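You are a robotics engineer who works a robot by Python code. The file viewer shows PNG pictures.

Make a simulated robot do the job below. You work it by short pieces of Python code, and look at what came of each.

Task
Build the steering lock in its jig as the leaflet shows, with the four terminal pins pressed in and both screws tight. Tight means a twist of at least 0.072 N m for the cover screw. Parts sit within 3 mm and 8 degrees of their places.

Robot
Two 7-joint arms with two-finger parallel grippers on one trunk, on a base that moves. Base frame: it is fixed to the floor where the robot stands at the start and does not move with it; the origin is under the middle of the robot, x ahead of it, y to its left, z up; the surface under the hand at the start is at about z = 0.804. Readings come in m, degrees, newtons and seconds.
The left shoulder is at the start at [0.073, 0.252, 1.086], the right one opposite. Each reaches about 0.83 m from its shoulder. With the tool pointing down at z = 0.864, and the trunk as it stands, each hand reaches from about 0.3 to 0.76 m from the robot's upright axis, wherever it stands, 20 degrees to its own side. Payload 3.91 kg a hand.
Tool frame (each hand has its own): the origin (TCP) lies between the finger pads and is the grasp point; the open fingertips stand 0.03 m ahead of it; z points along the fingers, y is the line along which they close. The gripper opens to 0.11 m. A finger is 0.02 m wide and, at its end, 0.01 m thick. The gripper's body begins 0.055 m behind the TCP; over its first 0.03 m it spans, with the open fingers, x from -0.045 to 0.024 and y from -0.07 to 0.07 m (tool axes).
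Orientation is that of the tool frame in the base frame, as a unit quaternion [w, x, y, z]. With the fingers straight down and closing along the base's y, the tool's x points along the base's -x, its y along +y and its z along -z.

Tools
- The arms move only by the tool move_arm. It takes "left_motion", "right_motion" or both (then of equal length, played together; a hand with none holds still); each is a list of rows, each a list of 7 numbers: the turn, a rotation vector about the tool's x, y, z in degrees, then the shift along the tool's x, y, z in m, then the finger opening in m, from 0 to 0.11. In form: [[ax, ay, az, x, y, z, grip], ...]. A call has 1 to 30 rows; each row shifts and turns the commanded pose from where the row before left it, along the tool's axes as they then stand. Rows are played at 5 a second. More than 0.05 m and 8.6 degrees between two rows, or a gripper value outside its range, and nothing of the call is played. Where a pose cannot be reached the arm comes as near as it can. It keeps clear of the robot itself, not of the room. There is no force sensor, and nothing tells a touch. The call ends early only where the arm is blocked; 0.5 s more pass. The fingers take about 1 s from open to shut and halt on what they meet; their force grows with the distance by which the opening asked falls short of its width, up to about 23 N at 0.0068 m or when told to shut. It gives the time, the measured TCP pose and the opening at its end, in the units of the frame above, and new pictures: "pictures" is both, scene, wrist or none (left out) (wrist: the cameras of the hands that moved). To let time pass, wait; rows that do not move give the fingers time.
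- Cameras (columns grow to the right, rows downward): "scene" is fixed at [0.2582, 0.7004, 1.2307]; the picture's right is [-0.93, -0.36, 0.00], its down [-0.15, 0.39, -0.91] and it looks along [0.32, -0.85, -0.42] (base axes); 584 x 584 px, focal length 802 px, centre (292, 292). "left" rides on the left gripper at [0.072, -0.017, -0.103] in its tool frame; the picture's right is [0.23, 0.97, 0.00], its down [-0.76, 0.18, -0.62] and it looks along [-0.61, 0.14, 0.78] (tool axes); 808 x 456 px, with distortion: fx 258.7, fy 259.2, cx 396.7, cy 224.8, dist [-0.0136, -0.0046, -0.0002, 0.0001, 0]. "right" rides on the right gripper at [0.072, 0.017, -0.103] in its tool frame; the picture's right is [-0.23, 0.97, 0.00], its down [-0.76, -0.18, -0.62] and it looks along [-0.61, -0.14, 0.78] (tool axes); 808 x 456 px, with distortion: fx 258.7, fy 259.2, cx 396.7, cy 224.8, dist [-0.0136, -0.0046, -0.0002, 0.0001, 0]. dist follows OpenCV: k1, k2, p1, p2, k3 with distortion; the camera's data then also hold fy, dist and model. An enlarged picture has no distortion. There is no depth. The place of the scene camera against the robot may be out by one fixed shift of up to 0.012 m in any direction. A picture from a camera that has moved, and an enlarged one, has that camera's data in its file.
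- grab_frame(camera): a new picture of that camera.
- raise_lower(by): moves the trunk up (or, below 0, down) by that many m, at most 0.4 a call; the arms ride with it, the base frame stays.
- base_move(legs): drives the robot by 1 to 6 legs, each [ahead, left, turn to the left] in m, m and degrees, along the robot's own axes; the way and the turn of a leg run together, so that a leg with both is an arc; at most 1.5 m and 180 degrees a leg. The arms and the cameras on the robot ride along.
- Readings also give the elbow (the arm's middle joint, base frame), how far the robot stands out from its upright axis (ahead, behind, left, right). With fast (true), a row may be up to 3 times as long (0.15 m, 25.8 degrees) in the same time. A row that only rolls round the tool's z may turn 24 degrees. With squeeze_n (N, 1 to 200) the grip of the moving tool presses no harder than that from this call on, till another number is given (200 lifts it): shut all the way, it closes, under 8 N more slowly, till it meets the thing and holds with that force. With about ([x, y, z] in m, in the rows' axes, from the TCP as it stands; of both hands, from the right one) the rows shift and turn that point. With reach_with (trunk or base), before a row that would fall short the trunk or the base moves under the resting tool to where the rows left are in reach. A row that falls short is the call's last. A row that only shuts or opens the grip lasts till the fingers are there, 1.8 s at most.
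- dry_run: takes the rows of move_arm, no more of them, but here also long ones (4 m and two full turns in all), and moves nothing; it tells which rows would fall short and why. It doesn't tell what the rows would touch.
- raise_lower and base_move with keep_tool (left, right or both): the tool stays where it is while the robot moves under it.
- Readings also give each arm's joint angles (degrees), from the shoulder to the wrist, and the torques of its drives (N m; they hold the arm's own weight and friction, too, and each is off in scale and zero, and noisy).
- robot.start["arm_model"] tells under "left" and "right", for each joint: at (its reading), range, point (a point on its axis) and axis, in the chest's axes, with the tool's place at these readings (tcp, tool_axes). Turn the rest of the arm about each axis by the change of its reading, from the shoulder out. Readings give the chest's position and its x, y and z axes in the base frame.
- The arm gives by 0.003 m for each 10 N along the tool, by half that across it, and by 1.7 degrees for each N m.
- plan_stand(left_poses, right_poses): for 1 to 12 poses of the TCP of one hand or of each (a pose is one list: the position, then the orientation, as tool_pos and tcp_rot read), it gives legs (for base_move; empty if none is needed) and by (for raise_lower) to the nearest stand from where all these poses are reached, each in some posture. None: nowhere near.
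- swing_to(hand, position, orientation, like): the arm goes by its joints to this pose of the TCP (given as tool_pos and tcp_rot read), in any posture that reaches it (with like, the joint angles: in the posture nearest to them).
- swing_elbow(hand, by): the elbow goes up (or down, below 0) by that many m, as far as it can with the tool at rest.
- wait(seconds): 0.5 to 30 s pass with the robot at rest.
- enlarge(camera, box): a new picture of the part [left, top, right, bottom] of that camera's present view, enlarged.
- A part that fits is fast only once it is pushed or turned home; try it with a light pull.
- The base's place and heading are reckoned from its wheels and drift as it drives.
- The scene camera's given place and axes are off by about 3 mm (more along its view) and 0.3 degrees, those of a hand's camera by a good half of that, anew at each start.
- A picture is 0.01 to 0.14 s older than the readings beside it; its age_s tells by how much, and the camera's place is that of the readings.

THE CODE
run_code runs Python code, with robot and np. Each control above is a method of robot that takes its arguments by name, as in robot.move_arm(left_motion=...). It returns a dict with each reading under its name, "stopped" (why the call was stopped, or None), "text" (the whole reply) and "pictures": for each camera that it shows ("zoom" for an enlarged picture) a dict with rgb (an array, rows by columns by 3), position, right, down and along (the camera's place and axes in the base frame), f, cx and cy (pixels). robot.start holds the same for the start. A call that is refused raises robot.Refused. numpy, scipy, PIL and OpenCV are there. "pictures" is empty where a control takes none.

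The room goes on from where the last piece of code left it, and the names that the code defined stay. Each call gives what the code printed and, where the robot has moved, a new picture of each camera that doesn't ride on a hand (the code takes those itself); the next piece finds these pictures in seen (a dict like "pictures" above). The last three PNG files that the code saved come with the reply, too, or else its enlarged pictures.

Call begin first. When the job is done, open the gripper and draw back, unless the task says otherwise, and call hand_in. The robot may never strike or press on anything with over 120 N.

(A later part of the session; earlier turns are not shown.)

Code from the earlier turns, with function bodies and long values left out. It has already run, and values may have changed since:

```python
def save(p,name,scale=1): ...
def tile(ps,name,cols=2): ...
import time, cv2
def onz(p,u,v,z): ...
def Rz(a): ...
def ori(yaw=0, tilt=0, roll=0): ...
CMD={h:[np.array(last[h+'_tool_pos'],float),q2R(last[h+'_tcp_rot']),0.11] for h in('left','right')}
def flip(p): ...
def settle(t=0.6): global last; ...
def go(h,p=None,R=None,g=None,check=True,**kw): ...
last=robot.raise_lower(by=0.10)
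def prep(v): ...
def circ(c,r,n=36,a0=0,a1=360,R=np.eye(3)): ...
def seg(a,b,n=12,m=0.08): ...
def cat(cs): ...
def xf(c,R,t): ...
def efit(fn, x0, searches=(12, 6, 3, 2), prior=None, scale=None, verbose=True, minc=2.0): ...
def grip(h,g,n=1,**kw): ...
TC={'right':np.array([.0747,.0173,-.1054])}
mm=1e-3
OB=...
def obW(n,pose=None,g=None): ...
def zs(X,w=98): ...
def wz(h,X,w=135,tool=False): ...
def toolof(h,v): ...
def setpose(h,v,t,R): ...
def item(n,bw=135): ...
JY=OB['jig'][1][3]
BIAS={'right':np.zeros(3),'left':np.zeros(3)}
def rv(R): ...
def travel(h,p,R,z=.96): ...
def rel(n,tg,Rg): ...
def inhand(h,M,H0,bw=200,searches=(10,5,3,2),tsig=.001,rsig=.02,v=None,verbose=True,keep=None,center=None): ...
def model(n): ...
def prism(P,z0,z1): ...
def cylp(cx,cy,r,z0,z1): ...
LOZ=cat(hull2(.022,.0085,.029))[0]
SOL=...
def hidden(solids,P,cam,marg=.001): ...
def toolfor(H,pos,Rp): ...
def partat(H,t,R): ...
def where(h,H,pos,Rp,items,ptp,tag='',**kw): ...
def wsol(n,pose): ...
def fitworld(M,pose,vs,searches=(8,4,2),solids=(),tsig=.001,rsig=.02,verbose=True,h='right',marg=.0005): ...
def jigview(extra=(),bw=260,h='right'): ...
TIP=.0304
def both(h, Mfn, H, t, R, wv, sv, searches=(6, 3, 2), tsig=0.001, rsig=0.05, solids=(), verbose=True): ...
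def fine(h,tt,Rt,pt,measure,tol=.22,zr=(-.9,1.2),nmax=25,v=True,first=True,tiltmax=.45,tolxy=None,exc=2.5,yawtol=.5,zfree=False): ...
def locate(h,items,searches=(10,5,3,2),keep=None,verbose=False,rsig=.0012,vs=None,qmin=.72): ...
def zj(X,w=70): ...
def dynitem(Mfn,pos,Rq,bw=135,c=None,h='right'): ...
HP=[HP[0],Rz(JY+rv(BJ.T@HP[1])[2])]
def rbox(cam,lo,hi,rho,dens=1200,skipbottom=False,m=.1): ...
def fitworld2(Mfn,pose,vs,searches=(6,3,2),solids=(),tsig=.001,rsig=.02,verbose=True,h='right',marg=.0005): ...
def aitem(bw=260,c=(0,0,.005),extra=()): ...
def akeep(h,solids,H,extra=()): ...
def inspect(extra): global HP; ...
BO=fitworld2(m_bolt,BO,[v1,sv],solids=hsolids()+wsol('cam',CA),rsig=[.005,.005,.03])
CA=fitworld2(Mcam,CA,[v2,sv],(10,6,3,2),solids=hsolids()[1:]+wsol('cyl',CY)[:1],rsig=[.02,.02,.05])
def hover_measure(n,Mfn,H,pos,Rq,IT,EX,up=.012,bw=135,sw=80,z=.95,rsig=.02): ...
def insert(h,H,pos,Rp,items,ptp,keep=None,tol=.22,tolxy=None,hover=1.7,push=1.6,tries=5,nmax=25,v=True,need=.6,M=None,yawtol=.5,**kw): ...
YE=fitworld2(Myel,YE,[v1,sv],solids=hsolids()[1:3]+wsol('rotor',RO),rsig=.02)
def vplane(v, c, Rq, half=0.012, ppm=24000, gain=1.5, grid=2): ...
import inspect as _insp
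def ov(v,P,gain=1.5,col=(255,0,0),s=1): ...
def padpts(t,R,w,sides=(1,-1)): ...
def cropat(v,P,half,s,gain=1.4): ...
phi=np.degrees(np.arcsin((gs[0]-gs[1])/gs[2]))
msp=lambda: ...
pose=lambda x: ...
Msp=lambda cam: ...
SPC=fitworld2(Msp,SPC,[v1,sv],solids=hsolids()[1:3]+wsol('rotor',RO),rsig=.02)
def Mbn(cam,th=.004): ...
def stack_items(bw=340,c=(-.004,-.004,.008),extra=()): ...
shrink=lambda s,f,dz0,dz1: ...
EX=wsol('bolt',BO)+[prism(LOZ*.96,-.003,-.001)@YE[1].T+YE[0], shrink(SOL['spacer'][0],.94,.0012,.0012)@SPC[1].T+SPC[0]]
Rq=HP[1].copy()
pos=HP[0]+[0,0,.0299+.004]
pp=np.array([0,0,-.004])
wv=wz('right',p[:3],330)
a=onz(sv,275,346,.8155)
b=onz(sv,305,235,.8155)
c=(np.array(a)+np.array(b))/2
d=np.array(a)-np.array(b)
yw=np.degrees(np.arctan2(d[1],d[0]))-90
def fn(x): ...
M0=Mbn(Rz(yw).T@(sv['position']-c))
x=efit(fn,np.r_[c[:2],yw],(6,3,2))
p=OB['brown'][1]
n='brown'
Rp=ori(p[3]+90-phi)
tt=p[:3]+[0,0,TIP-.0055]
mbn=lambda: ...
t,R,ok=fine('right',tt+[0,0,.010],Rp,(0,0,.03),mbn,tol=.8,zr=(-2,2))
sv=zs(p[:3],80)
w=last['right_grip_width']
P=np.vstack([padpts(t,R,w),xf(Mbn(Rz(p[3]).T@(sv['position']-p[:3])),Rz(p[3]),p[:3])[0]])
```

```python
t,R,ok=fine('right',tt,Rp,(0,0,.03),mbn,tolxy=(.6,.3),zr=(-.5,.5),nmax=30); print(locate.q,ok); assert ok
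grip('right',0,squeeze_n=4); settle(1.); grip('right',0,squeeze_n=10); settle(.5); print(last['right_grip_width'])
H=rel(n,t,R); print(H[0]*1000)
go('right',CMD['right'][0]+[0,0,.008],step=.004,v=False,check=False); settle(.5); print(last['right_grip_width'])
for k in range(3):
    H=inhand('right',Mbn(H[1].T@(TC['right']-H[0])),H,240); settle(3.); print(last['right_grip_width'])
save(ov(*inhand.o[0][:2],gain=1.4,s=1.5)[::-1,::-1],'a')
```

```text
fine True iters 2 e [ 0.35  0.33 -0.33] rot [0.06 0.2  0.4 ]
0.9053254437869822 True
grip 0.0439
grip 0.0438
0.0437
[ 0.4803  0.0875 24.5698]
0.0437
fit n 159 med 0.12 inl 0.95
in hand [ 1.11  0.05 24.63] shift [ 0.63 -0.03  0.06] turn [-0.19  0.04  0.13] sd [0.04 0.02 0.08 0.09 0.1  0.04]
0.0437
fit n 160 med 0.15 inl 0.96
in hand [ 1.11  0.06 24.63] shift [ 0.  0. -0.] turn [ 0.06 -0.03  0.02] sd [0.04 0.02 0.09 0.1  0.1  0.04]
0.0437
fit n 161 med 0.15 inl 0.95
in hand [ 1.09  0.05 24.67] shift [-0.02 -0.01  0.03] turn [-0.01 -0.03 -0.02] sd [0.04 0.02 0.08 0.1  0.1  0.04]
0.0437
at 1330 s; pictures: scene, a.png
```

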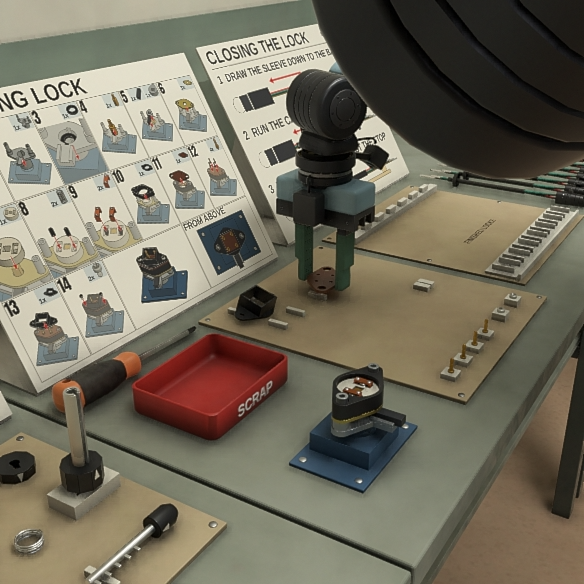

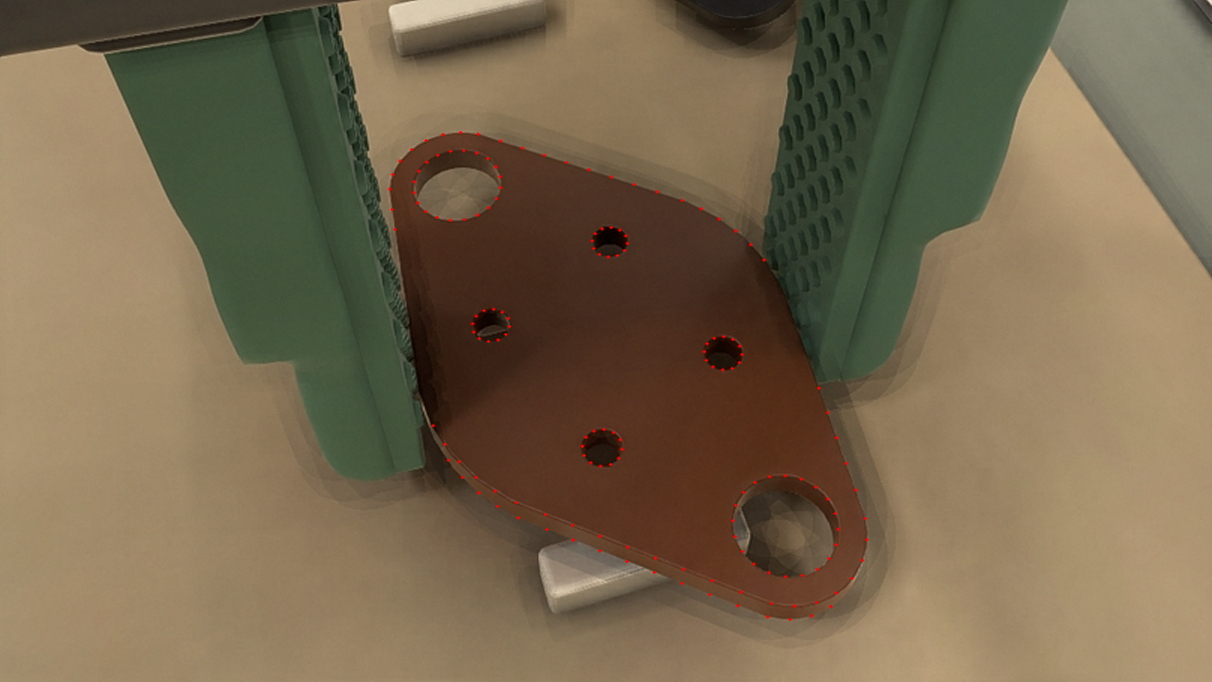

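```python
def carry(p,R,z=.94,step=.012,wmin=None):
    w0=last['right_grip_width']; wmin=w0-.0015 if wmin is None else wmin; p0=CMD['right'][0]
    for q,Rr in (([p0[0],p0[1],max(z,p0[2])],None),([p[0],p[1],max(z,p[2])],R),(p,R)):
        go('right',np.array(q),Rr,step=step,astep=4,v=False); assert last['right_grip_width']>wmin,('lost',last['right_grip_width'])
    settle(.5)
tt,Rt=toolfor(H,pos+[0,0,.025],Rq); carry(tt,Rt,z=.925)
IT=stack_items()
t,R=locate('right',IT,keep=akeep('right',SOL['brown'],H,EX)); BIAS['right']=t-CMD['right'][0]; print(locate.q,BIAS['right']*1000)
H,o=hover_measure('brown',Mbn,H,pos,Rq,IT,EX,up=.010,bw=240,sw=90,z=.9)
tile([ov(*o[2][:2],s=1.5),np.vstack([ov(*o[0][:2])[::-1,::-1],ov(*o[1][:2])[::-1,::-1]])],'a')
```

```text
0.8709677419354839 [ 2.4428  1.2259 -0.3944]
fine True iters 0 e [-0.25  0.27  0.26] rot [0.51 0.41 0.06]
locate q 0.91 [0.06 0.05 0.18]
fit n 249 med 0.26 inl 0.89
in hand [ 1.14  0.07 24.62] shift [ 0.05  0.02 -0.05] turn [-0.13  0.04 -0.05] axis [ 0.001 -0.001 -1.   ] sd [0.01 0.01 0.02 0.08 0.06 0.04]
at 1340 s; pictures: scene, a.png
```

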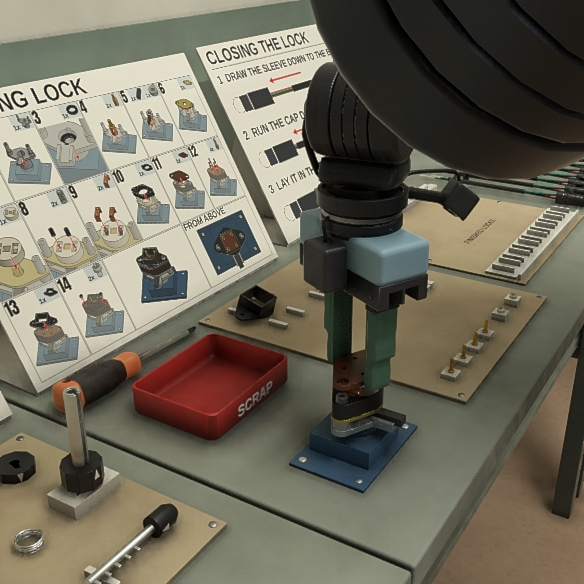

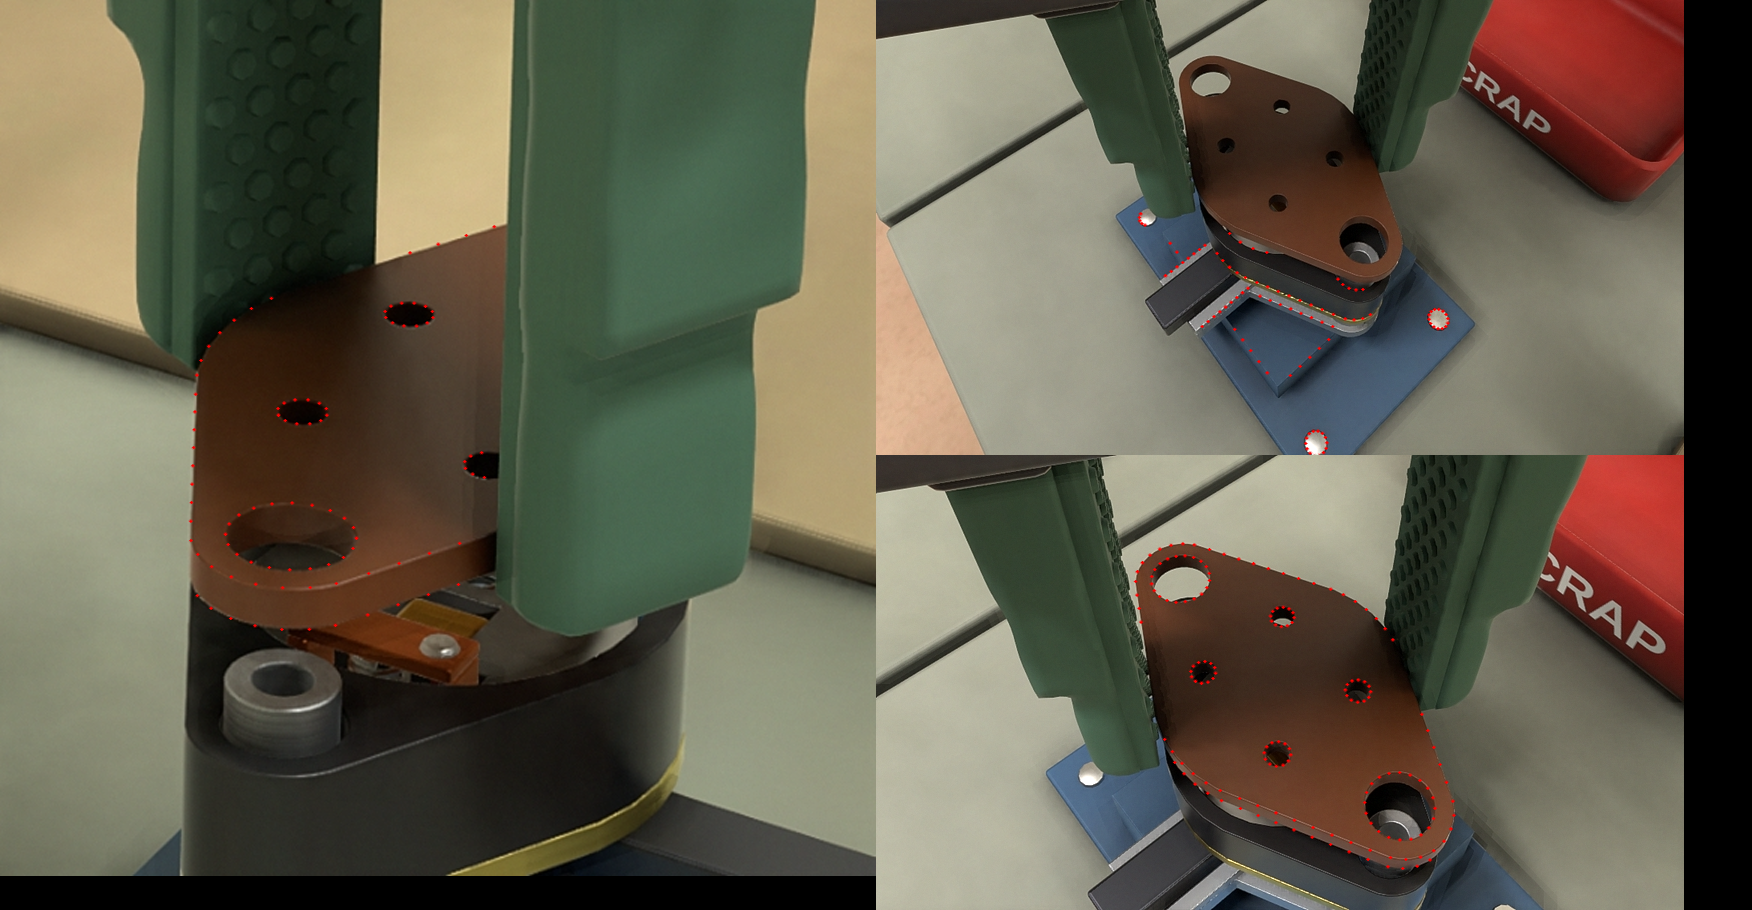

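```python
kpb=akeep('right',SOL['brown'],H,EX); Mh=Mbn(H[1].T@(TC['right']-H[0]))
r=insert('right',H,pos,Rq,IT,pp,keep=kpb,tol=.2,M=Mh,tries=1,push=2.0,yawtol=.3); print(r,last['right_grip_width'])
sv=zj(pos-[0,0,.004],90); tile([flip(locate.o[0][0]),sv],'a')
```

```text
fine True iters 5 e [-0.05  0.15 -0.5 ] rot [0.04 0.02 0.11]
hover [-0.12  0.09  1.2 ] True
push part err [ 0.18 -0.07 -1.29] rot [-0.12 -0.55 -0.04] act-cmd [2.9  1.02 1.84]
  slip mm [-0.03  0.   -0.  ] deg 0.24
True 0.0437
at 1348 s; pictures: scene, a.png
```

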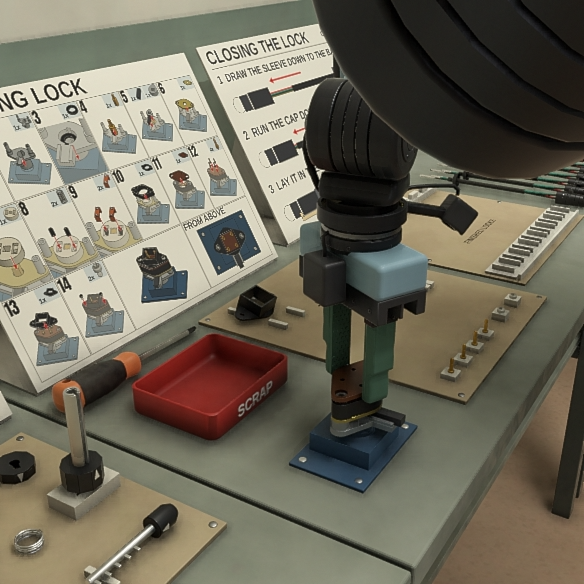

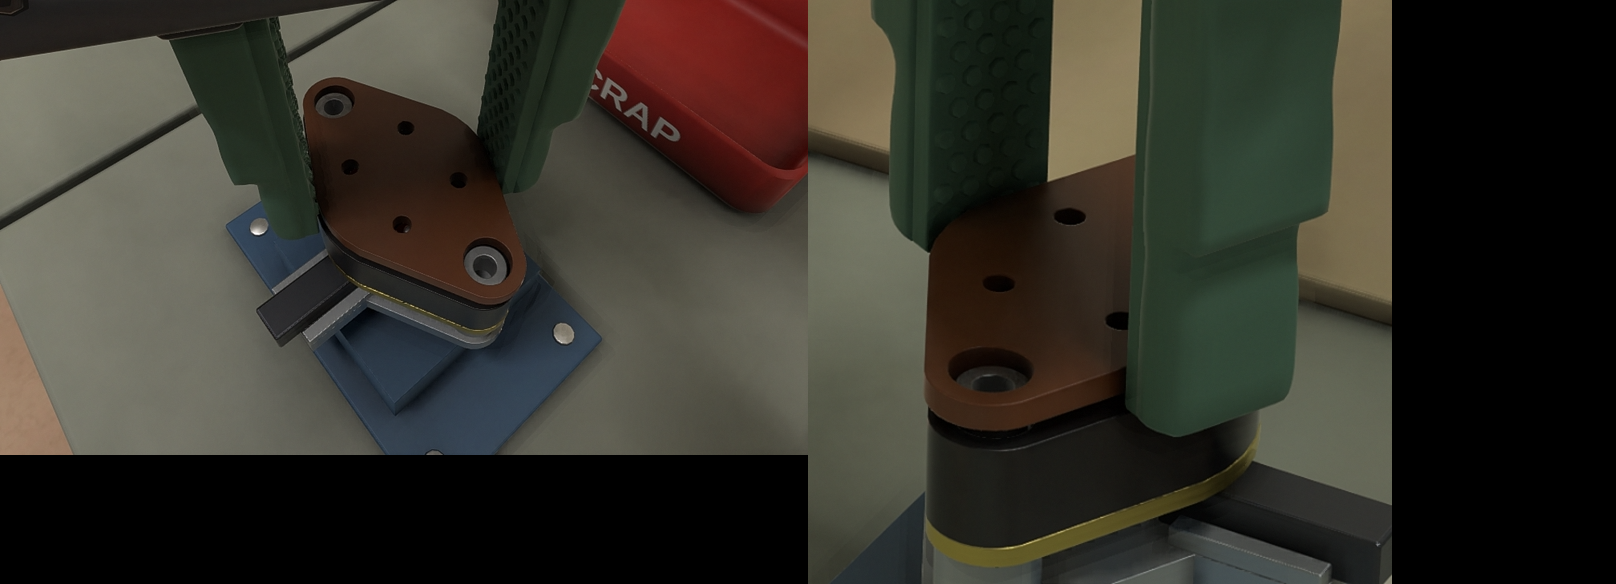

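```python
go('right',CMD['right'][0]+[0,0,-.0016],v=False,check=False); settle(.5)
e=where('right',H,pos,Rq,IT,pp,'down',keep=kpb)
grip('right',.052,squeeze_n=10); settle(1.)
go('right',CMD['right'][0]+[0,0,.035],step=.008,v=False); grip('right',.08,squeeze_n=20)
go('right',HP[0]+[0,0,.09],ori(JY),v=False); settle(.5)
BN=[HP[0]+[0,0,.0299],HP[1].copy()]
v1,sv=inspect(wsol('bolt',BO)+wsol('yel',YE)+wsol('spacer',SPC)+[shrink(SOL['brown'][0],1,0,.0015)@BN[1].T+BN[0]])
BN=fitworld2(Mbn,BN,[v1,sv],rsig=.02); o=fitworld.o
tile([ov(*o[0][:2])[::-1,::-1],ov(*o[1][:2])],'a')
```

```text
down part err [ 0.11 -0.13 -2.36] rot [0.11 0.01 0.04] act-cmd [3.08 0.82 2.37]
grip 0.0517
grip 0.0793
fit n 169 med 0.17 inl 0.98
pose rel jig [ 0.57 -0.24 16.88] rot [ 0.16 -0.08 -0.54] sd [0.02 0.02 0.02 0.02 0.04 0.02]
q 0.84 pose rel housing [ 0.11 -0.17 29.86] rot [ 0.15 -0.05  0.19] sd [0.01 0.02 0.02 0.02 0.06 0.03]
at 1357 s; pictures: scene, a.png
```

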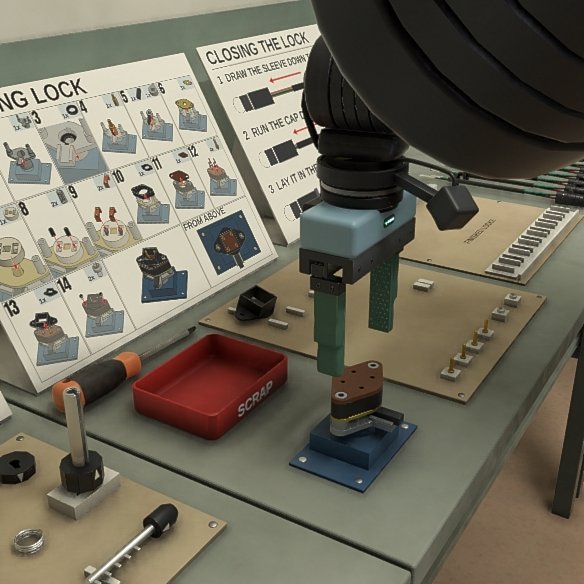

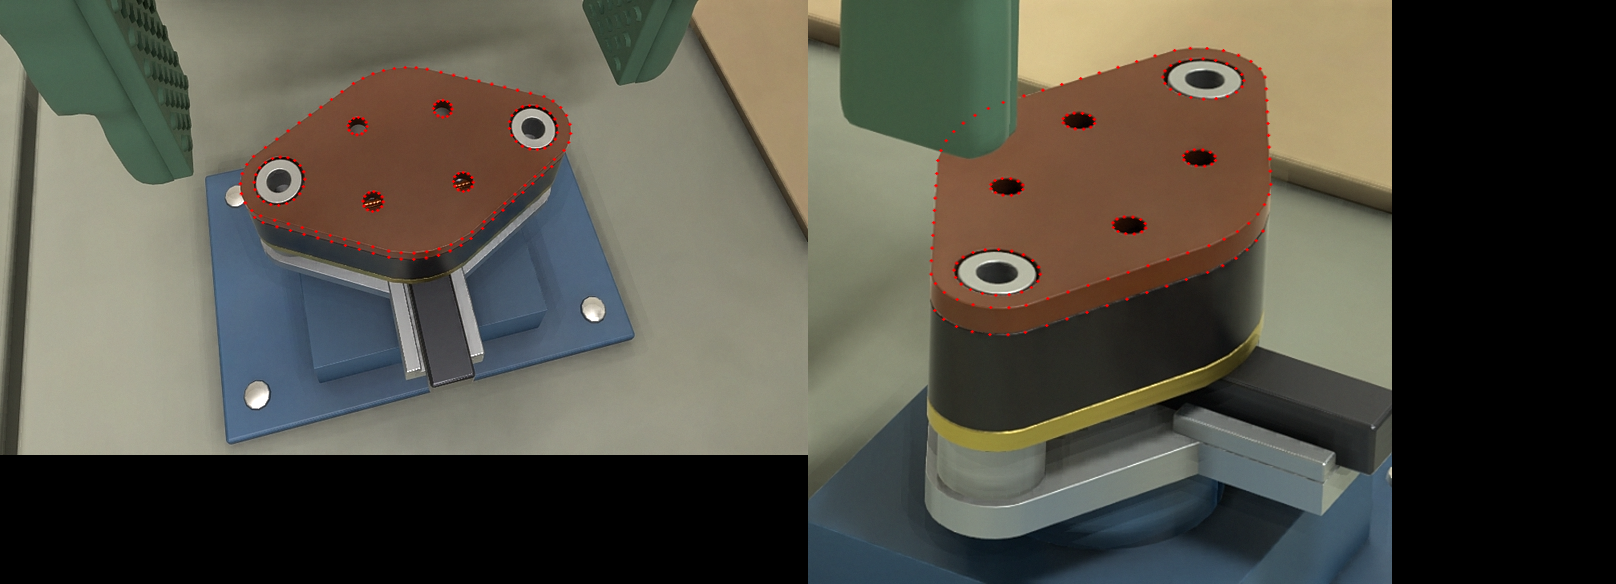

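```python
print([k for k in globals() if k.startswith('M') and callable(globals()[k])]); print(BO[0],HP[1].T@(BO[0]-HP[0])*1000,rv(HP[1].T@BO[1])); print(HP[1].T@(CA[0]-HP[0])*1000,rv(HP[1].T@CA[1]))
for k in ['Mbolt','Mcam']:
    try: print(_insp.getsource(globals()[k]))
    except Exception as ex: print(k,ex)
print(np.round(SOL['bolt'][0].min(0)*1000,2),np.round(SOL['bolt'][0].max(0)*1000,2),OB['bolt'][2],OB['cam'][2])
wv=setpose('right',wz('right',HP[0]+HP[1]@[-.04,0,.005]),*jigview.pose); sv2=zj(HP[0]+HP[1]@[-.035,0,.003],60)
P=xf(model('bolt'),BO[1],BO[0])[0]
tile([ov(wv,P)[::-1,::-1],ov(sv2,P)],'a')
```

```text
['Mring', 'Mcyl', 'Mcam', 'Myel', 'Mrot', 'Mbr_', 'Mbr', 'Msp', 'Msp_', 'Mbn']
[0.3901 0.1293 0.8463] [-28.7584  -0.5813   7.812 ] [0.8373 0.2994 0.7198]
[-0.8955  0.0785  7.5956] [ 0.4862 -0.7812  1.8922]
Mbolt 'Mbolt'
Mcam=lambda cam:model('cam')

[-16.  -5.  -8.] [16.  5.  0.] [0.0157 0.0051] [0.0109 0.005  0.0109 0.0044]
at 1357 s; pictures: a.png
```

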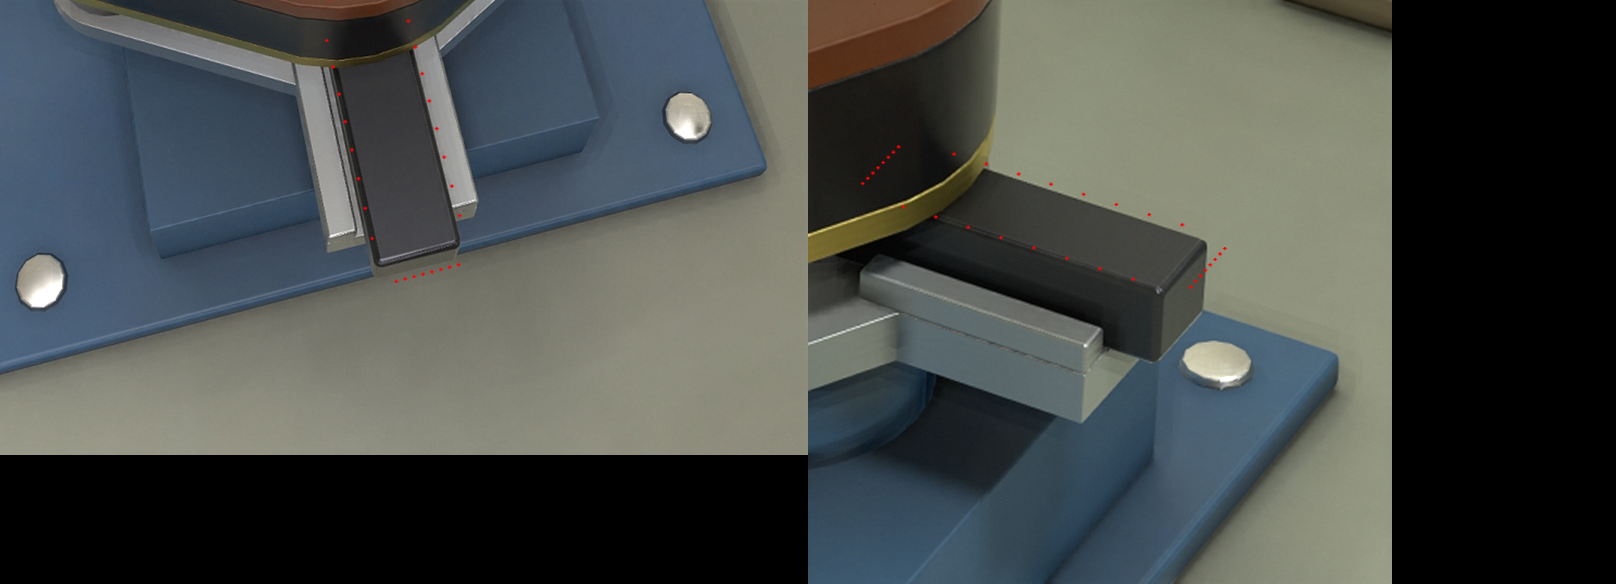

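```python
Mbo=lambda cam:cat(rbox(cam,[-.016,-.005,-.008],[.016,.005,0],.0005,dens=10,skipbottom=True))
BO=fitworld2(Mbo,[BO[0]+HP[1]@[.0019,0.0003,0],HP[1].copy()],[wv,sv2],solids=wsol('yel',YE)+wsol('spacer',SPC)+wsol('housing',HP),rsig=.01)
SPC=[np.r_[HP[0][:2],SPC[0][2]],HP[1].copy()]; YE=[np.r_[HP[0][:2],YE[0][2]],HP[1].copy()]
n='pin1'; p=OB[n][1]; Rp=ori(JY); XO=.006; tt=p[:3]+[0,0,.0028+TIP]-Rp@[XO,0,0]
travel('right',tt+[0,0,.03],Rp,z=.94); grip('right',.03,squeeze_n=12); settle(.5)
def pinsol(k): return [cylp(0,0,.0036,0,.002)+OB[k][1][:3],cylp(0,0,.0023,0,.017)+OB[k][1][:3]]
PS=[s for k in('pin1','pin2','pin3','pin4') for s in pinsol(k)]
mp=lambda:locate('right',[item('pin1',135),item('pin2',135),item('r1',135)],keep=lambda P,cam:~hidden(PS,P,cam,.0004),rsig=.002)
t,R=mp(); BIAS['right']=t-CMD['right'][0]; print(locate.q,locate.sd*1000,BIAS['right']*1000)
wv=locate.o[0][0]; sv=zs(p[:3]+[0,0,.008],40)
tile([vplane(sv,p[:3]+[0,0,.008],Rz(np.degrees(np.arctan2(*(sv['position']-p[:3])[1::-1]))-90),half=.014,ppm=28000),cropat(wv,obW('pin1')[0],140,5.6,1.2)[::-1,::-1]],'a')
```

```text
q 0.91 pose rel housing [-26.49  -0.29   7.56] rot [-0.2   0.01 -0.08] sd [0.02 0.02 0.03 0.28 0.16 0.14]
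grip 0.0297
0.8714285714285714 [0.0239 0.0153 0.0664 1.1146 1.1144 0.4815] [-0.5544 -0.1138 -1.7346]
at 1363 s; pictures: scene, a.png
```

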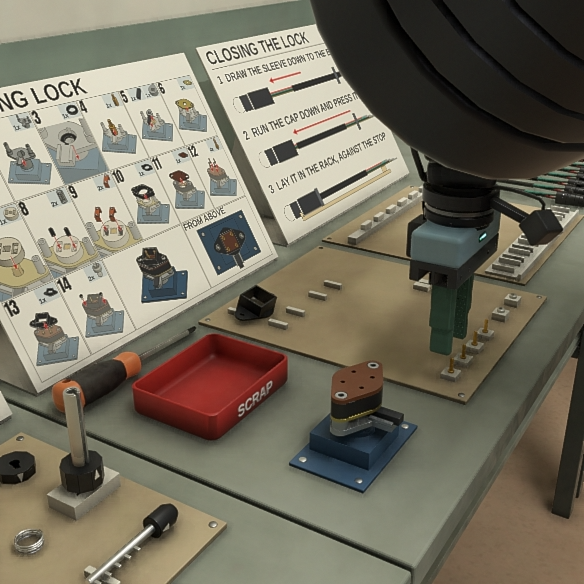

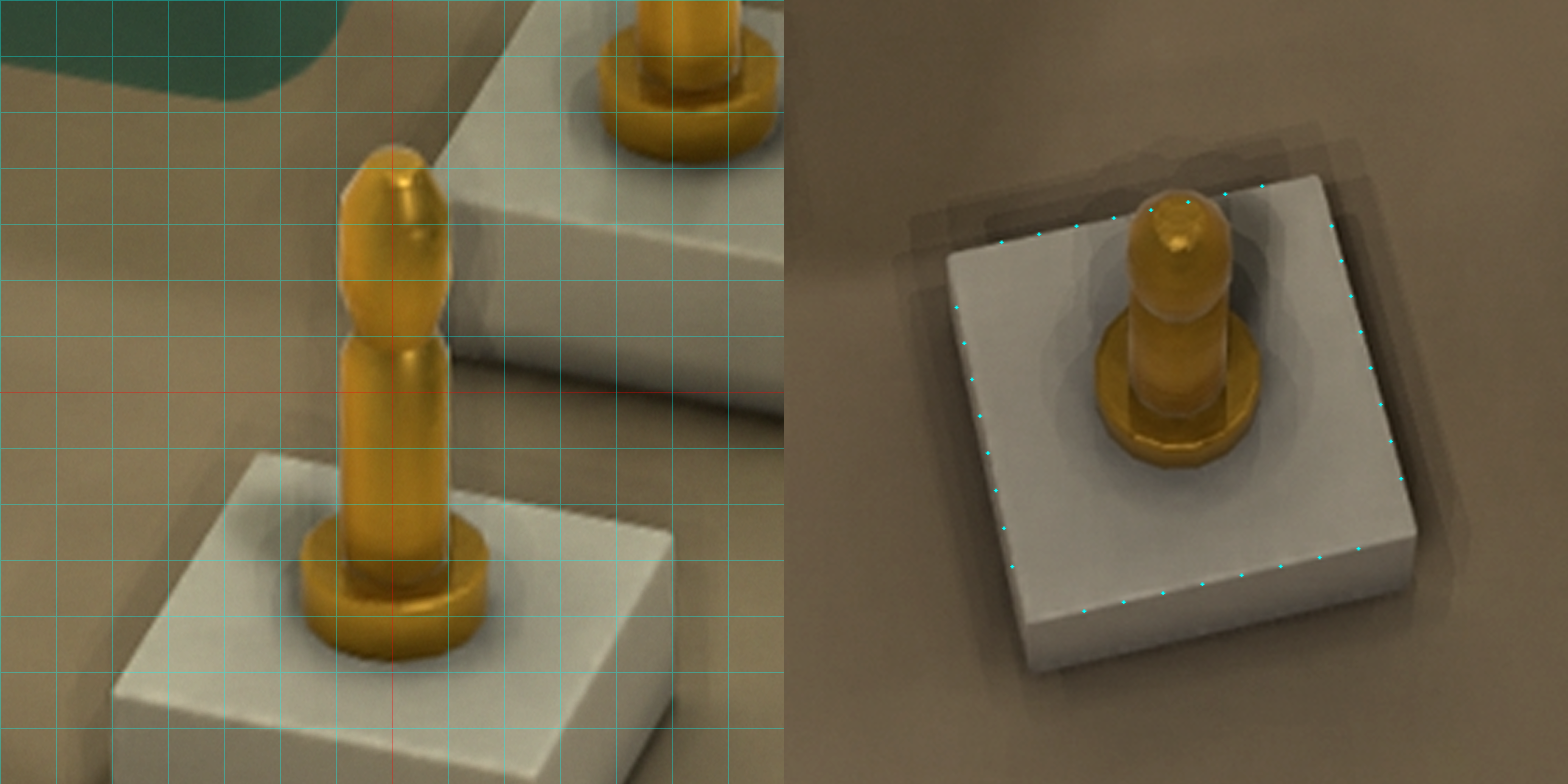

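```python
PINLM={'pin1':['pin1','pin2','r1'],'pin2':['pin2','pin1','pin3'],'pin3':['pin3','pin2','pin4'],'pin4':['pin4','pin3','sc1']}
def pin_pick(n,go_=True):
    p=OB[n][1]; Rp=ori(JY); tt=p[:3]+[0,0,.0027+TIP]-Rp@[XO,0,0]
    mp=lambda:locate('right',[item(k,135) for k in PINLM[n]],keep=lambda P,cam:~hidden(PS,P,cam,.0004),rsig=.002)
    if go_:
        travel('right',tt+[0,0,.03],Rp,z=.94); grip('right',.022,squeeze_n=12); settle(.5)
        t,R=mp(); BIAS['right']=t-CMD['right'][0]; print(locate.q,BIAS['right']*1000)
    t,R,ok=fine('right',tt+[0,0,.017],Rp,(XO,0,.03),mp,tol=1.,zr=(-2,2)); print(locate.q)
    t,R,ok=fine('right',tt,Rp,(XO,0,.03),mp,tolxy=(.6,.2),zr=(-.5,.6),nmax=30,tiltmax=.3); print(locate.q); assert ok
    grip('right',.009,squeeze_n=6); settle(.7); grip('right',0,squeeze_n=16); settle(1.); print(last['right_grip_width'])
    H=[R.T@(p[:3]-t),R.T@Rz(JY)]; print(H[0]*1000)
    go('right',CMD['right'][0]+[0,0,.02],step=.004,v=False,check=False); settle(.5); print(last['right_grip_width'])
    return H
grip('right',.022,squeeze_n=12)
H=pin_pick('pin1',False)
wv=wz('right',H[0],tool=True); t,R=toolof('right',wv); sv=zs(t+R@H[0],40)
tile([cv2.resize(flip(wv)[100:400,250:550],None,fx=2.6,fy=2.6,interpolation=cv2.INTER_CUBIC),cv2.resize(sv['rgb'],None,fx=1.3,fy=1.3)],'a')
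```

```text
grip 0.0221
fine True iters 1 e [0.94 0.16 1.2 ] rot [ 0.45  0.38 -0.01]
0.9
fine True iters 2 e [-0.03  0.24  0.09] rot [-0.12 -0.01 -0.01]
0.8461538461538461
grip 0.01
grip 0.003
0.0029
[ 5.8407 -0.1705 33.1937]
0.0029
at 1374 s; pictures: scene, a.png
```

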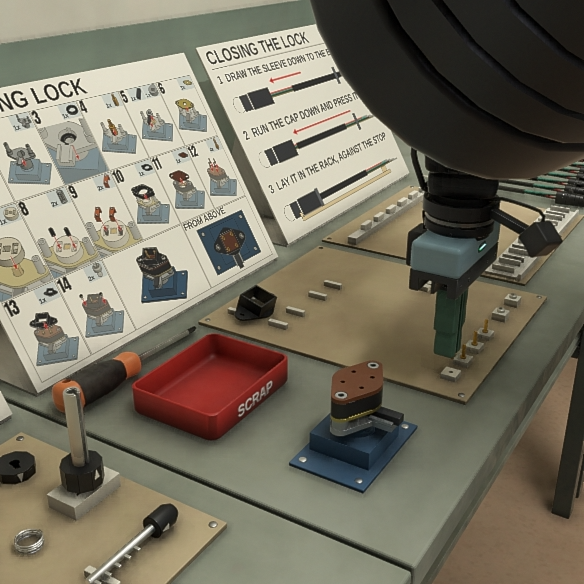

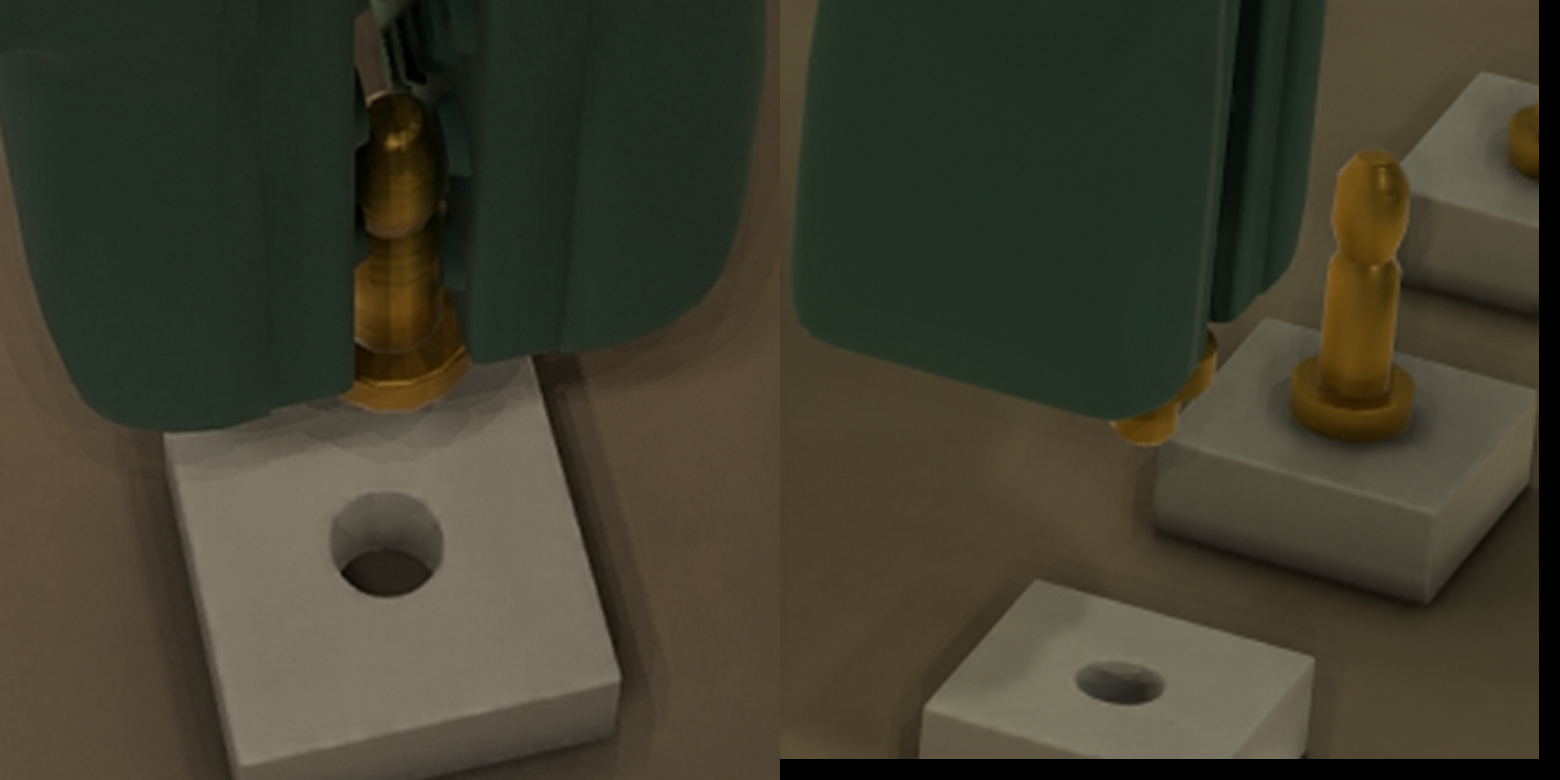

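```python
def top_items(bw=260,c=(-.002,0,.022),extra=()):
    p_,R_,_=CMD['right']; cam=p_+R_@TC['right']
    return aitem(bw,c,[xf(Mbn(BN[1].T@(cam-BN[0])),BN[1],BN[0])]+list(extra))
EX=wsol('bolt',BO)+[prism(LOZ*.96,-.003,-.001)@YE[1].T+YE[0], shrink(SOL['spacer'][0],.97,0,-.002)@SPC[1].T+SPC[0]]
EX0=list(EX); SOL['pin']=[cylp(0,0,.0034,0,.0018),cylp(0,0,.002,-.0045,.0165)]
carry(BN[0]+[0,0,.02+TIP],ori(-55),z=.93)
IT=top_items(); kpp=akeep('right',SOL['pin'],H,EX)
t,R=locate('right',IT,keep=kpp,verbose=True); BIAS['right']=t-CMD['right'][0]; o=locate.o[0]
wv=setpose('right',wz('right',H[0],135,tool=True),t,R); c=t+R@H[0]; sv=zj(c,50)
tile([vplane(sv,c,Rz(np.degrees(np.arctan2(*(sv['position']-c)[1::-1]))-90),half=.012,ppm=30000,grid=1),ov(*o[:2])[::-1,::-1]],'a')
```

```text
locate q 0.89 n 213 shift [-0.1  0.1 -0.2] sd [0.02 0.03 0.08]
at 1379 s; pictures: scene, a.png
```

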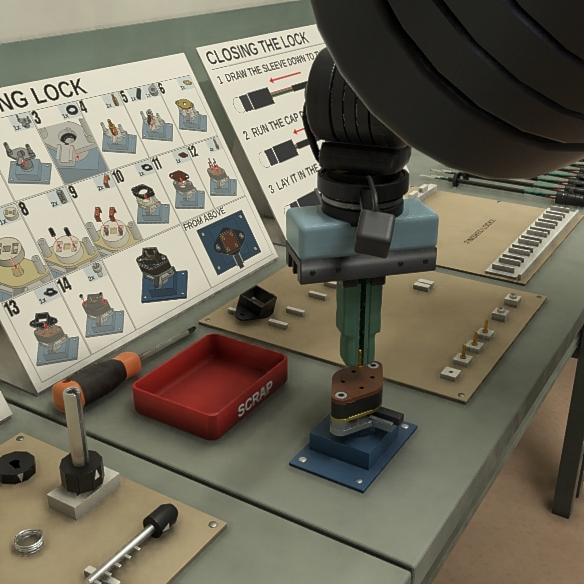

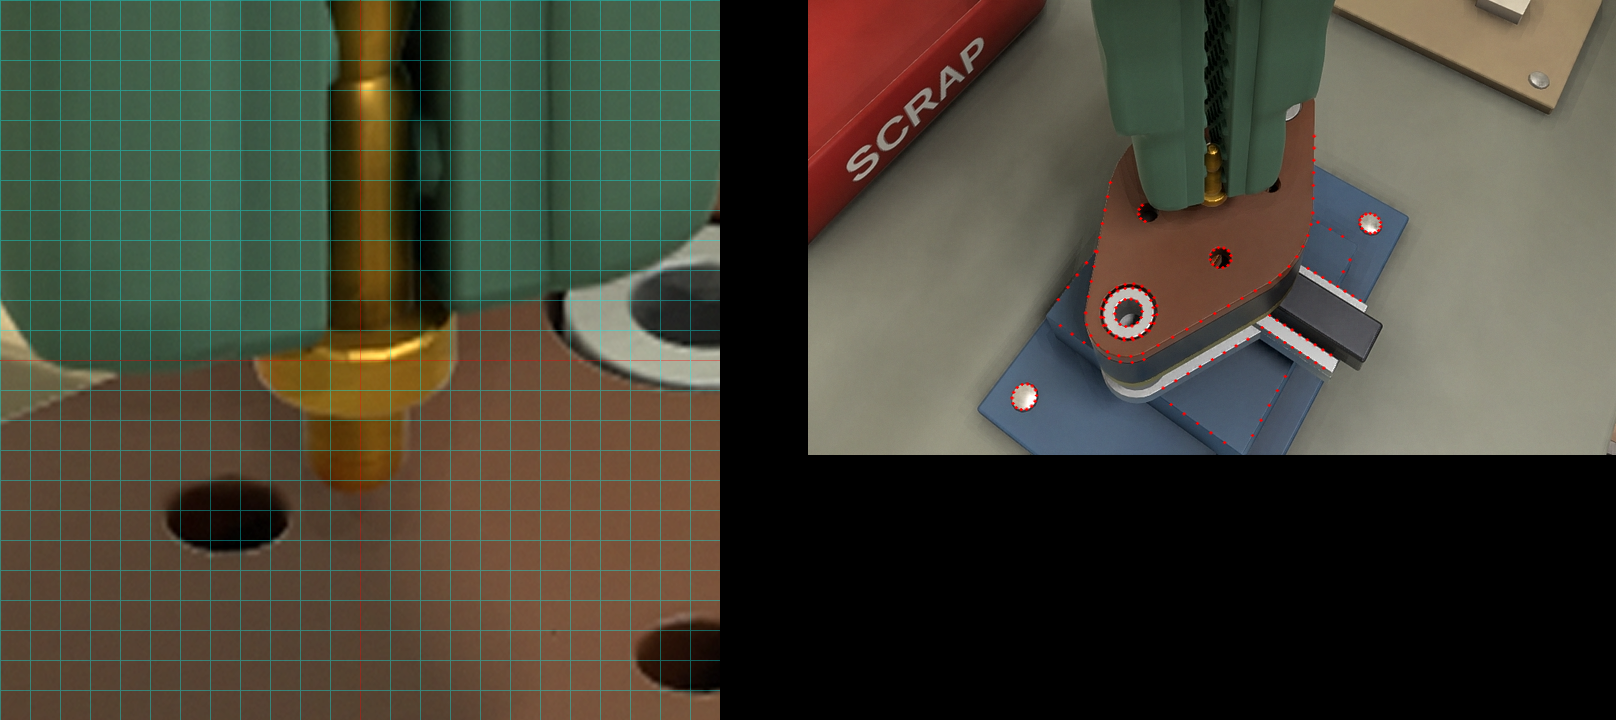

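```python
def Mpin(cam):
    az=np.degrees(np.arctan2(cam[1],cam[0])); el=np.degrees(np.arctan2(cam[2],np.hypot(cam[0],cam[1]))); sd=lambda r,z0,z1,n:[seg((s*r*-np.sin(np.radians(az)),s*r*np.cos(np.radians(az)),z0),(s*r*-np.sin(np.radians(az)),s*r*np.cos(np.radians(az)),z1),n,0) for s in(1,-1)]
    cs=[circ((0,0,0),.00333,16,az-75,az+75)]
    if el<45: cs+=sd(.0017,-.0019,-.0029,5)+[circ((0,0,-.0037),.0013,5,az-35,az+35)]+sd(.00335,.0003,.0014,3)+sd(.00195,.003,.009,6)
    else: cs+=[circ((0,0,.0163),.00088,8,az+100,az+260)]
    return cat(cs)
H0=[H[0].copy(),H[1].copy()]
H=both('right',Mpin,H0,t,R,wv,sv,searches=(8,5,3,2),rsig=.02); o1=both.o
PH=[(.009,-.010),(.009,.010),(-.009,-.010),(-.009,.010)]
def pin_hover(H,k,up=.0075):
    global IT,kpp
    ph=BN[0]+BN[1]@[*PH[k],0]; Rt=ori(JY); tt=ph+[0,0,up]-Rt@H[0]
    go('right',np.r_[tt[:2],max(CMD['right'][0][2],tt[2]+.012)],Rt,step=.012,astep=5,v=False); settle(.5)
    IT=top_items(); kpp=akeep('right',SOL['pin'],H,EX); m=lambda:locate('right',IT,keep=kpp)
    t,R=m(); BIAS['right']=t-CMD['right'][0]
    t,R,ok=fine('right',tt,Rt,H[0],m,tol=.8,zr=(-1,2)); print(locate.q)
    wv=setpose('right',wz('right',H[0],135,tool=True),t,R); sv=zj(ph+[0,0,.004],50)
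    return ph,t,R,wv,sv
ph,t,R,wv,sv=pin_hover(H,0)
H2=both('right',Mpin,H,t,R,wv,sv,searches=(5,3,2),rsig=.02); o2=both.o
hp=circ(ph,.00215,24)[0]
tile([cropat(o1[0][0],o1[0][1],90,6)[::-1,::-1],cropat(o1[1][0],o1[1][1],135,4),cropat(o2[1][0],np.vstack([o2[1][1],hp]),135,4)],'a',3)
```

```text
fit n 47 med 0.15 inl 0.91
in hand [ 5.86  0.08 33.17] shift [ 0.02  0.25 -0.03] turn [-1.1  -0.19 -0.01] axis [ 0.002 -0.021 -1.   ] sd [0.03 0.02 0.02 0.17 0.13 0.69]
fine True iters 0 e [ 0.25 -0.06  0.27] rot [0.36 0.22 0.13]
0.8718861209964412
fit n 32 med 0.14 inl 0.94
in hand [ 5.87  0.02 33.16] shift [ 0.01 -0.06 -0.01] turn [ 0.63  0.34 -0.01] axis [-0.004 -0.01  -1.   ] sd [0.04 0.08 0.06 0.32 0.14 0.69]
at 1383 s; pictures: scene, a.png
```

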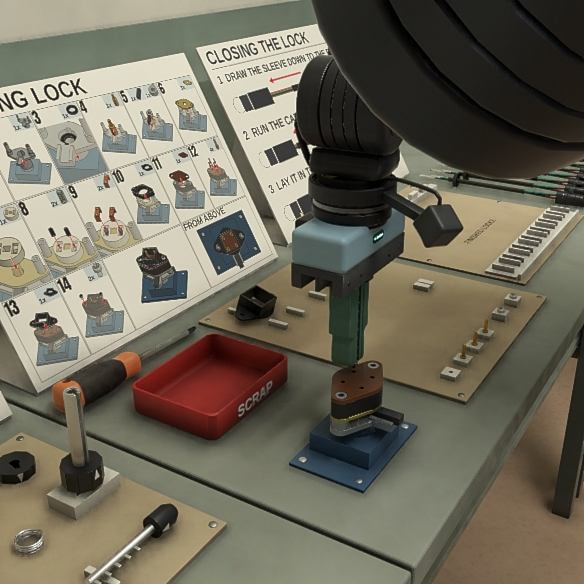

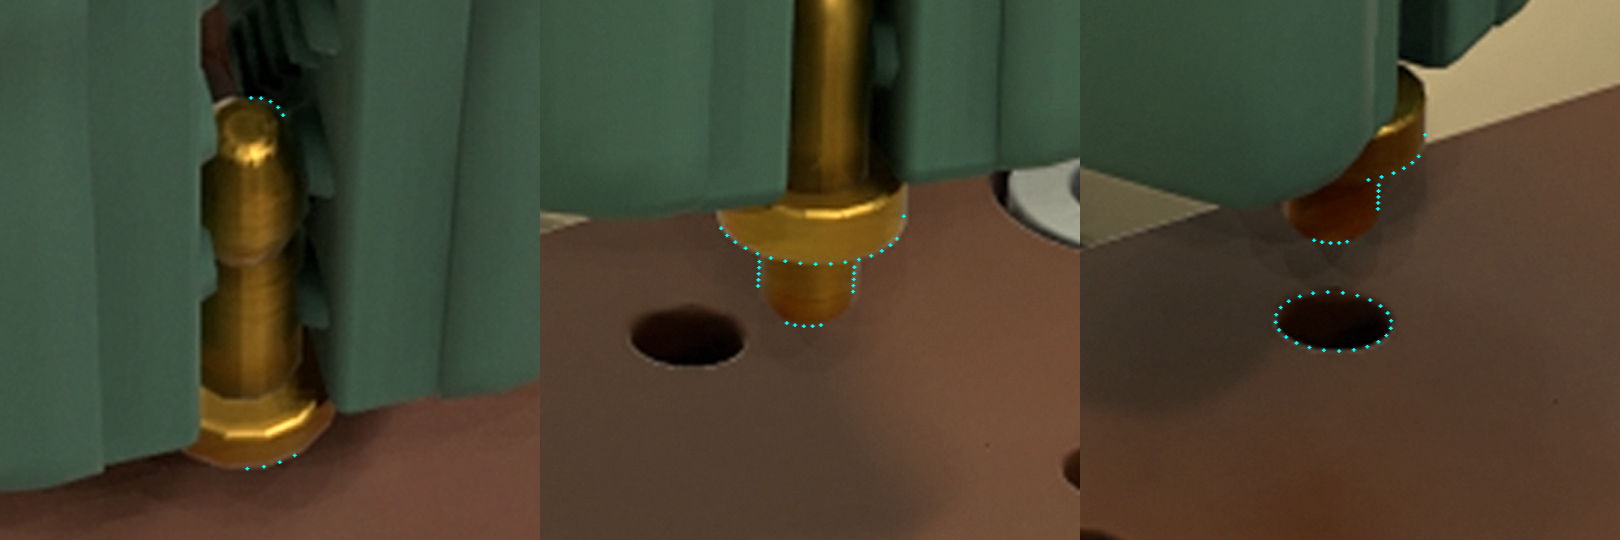

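```python
H=[np.array([.00586,.00007,.03317]),ori(JY).T@Rz(JY)]
def pin_where(H,ph,tag=''):
    t,R=locate('right',IT,keep=kpp); e=BN[1].T@(t+R@H[0]-ph)*1000; dev=(t-CMD['right'][0]-B0)*1000
    print(tag,'collar',e.round(2),'dev',dev.round(2),'q %.2f'%locate.q,'w',last['right_grip_width'],'tq',last['right_joint torques']); pin_where.t,pin_where.R=t,R; return e,dev
def pin_start(H,ph):
    global B0
    Rt=ori(JY); stub=H[0]+[0,0,.0038]; tt=ph+[0,0,.0013]-Rt@stub
    t,R,ok=fine('right',tt,Rt,stub,lambda:locate('right',IT,keep=kpp),tol=.2,zr=(-.8,.9),nmax=30); assert ok
    B0=t-CMD['right'][0]; e,dev=pin_where(H,ph,'hover')
    go('right',CMD['right'][0]+[0,0,-(e[2]-1.6)*mm],v=False,check=False); settle(.5)
    return pin_where(H,ph,'in')
def pin_show(H,ph,name='a'):
    t,R=pin_where.t,pin_where.R; wv=setpose('right',wz('right',H[0],135,tool=True),t,R); sv=zj(ph+[0,0,.004],50); a,b=partat(H,t,R)
    tile([cropat(wv,xf(Mpin(b.T@(wv['position']-a)),b,a)[0],90,7)[::-1,::-1],cropat(sv,xf(Mpin(b.T@(sv['position']-a)),b,a)[0],160,4)],name)
e,dev=pin_start(H,ph); pin_show(H,ph)
```

```text
fine True iters 0 e [ 0.19  0.03 -0.37] rot [0.38 0.25 0.15]
hover collar [0.17 0.14 4.73] dev [-0.  0. -0.] q 0.86 w 0.0029 tq [20.94, 0.05, 7.81, -0.05, 0.0, 0.01, -0.01]
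in collar [-0.3  -0.03  1.85] dev [-0.46 -0.06  0.24] q 0.67 w 0.0029 tq [20.73, -0.57, 7.93, 0.05, -0.03, 0.04, -0.01]
at 1385 s; pictures: scene, a.png
```

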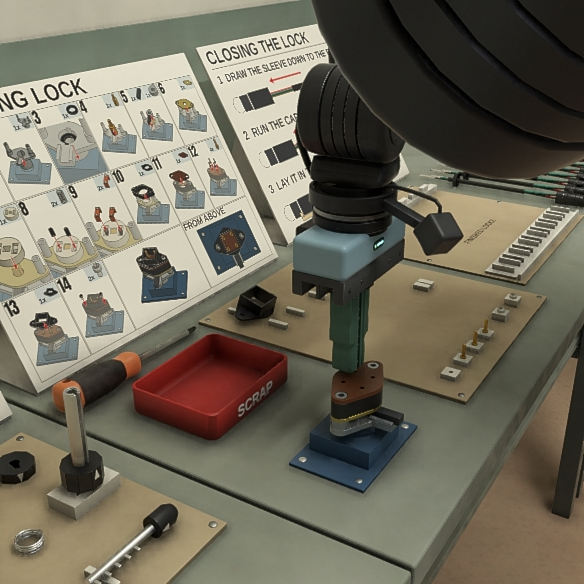

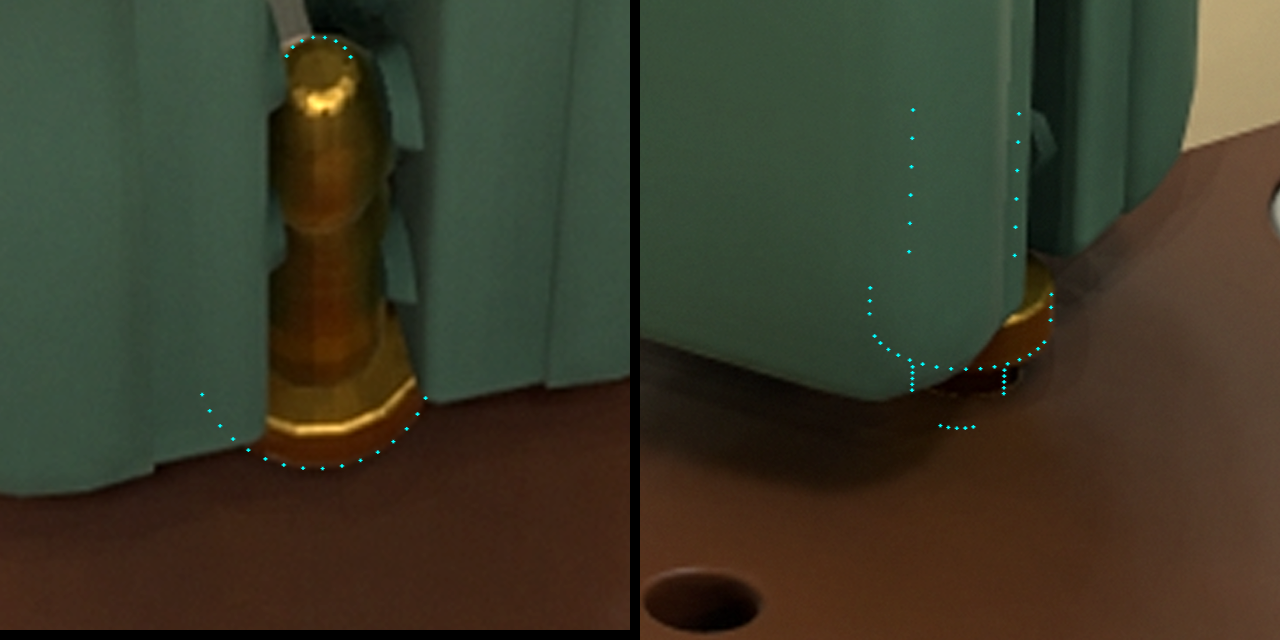

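```python
for k in range(4):
    go('right',CMD['right'][0]+[0,0,-.0018],v=False,check=False); settle(.5)
    e,dev=pin_where(H,ph,'press%d'%k)
    if dev[2]>5: break
pin_show(H,ph)
save(ov(*locate.o[0][:2],s=2)[::-1,::-1],'b')
```

```text
press0 collar [-0.2  -0.06  0.18] dev [-0.27 -0.09  0.35] q 0.75 w 0.0029 tq [20.03, -0.44, 7.42, -0.01, 0.0, 0.1, -0.02]
press1 collar [-0.23 -0.07  0.19] dev [-0.36 -0.12  2.18] q 0.79 w 0.0029 tq [18.66, -0.29, 6.48, 0.08, 0.01, 0.17, -0.01]
press2 collar [-0.12 -0.    0.14] dev [-0.3  -0.06  3.93] q 0.83 w 0.0029 tq [17.05, -0.58, 5.08, 0.13, -0.03, 0.25, 0.0]
press3 collar [ 0.03  0.05 -0.38] dev [-0.15 -0.04  5.23] q 0.77 w 0.0029 tq [16.34, -0.51, 4.53, 0.02, -0.09, 0.3, -0.01]
at 1391 s; pictures: scene, a.png, b.png
```

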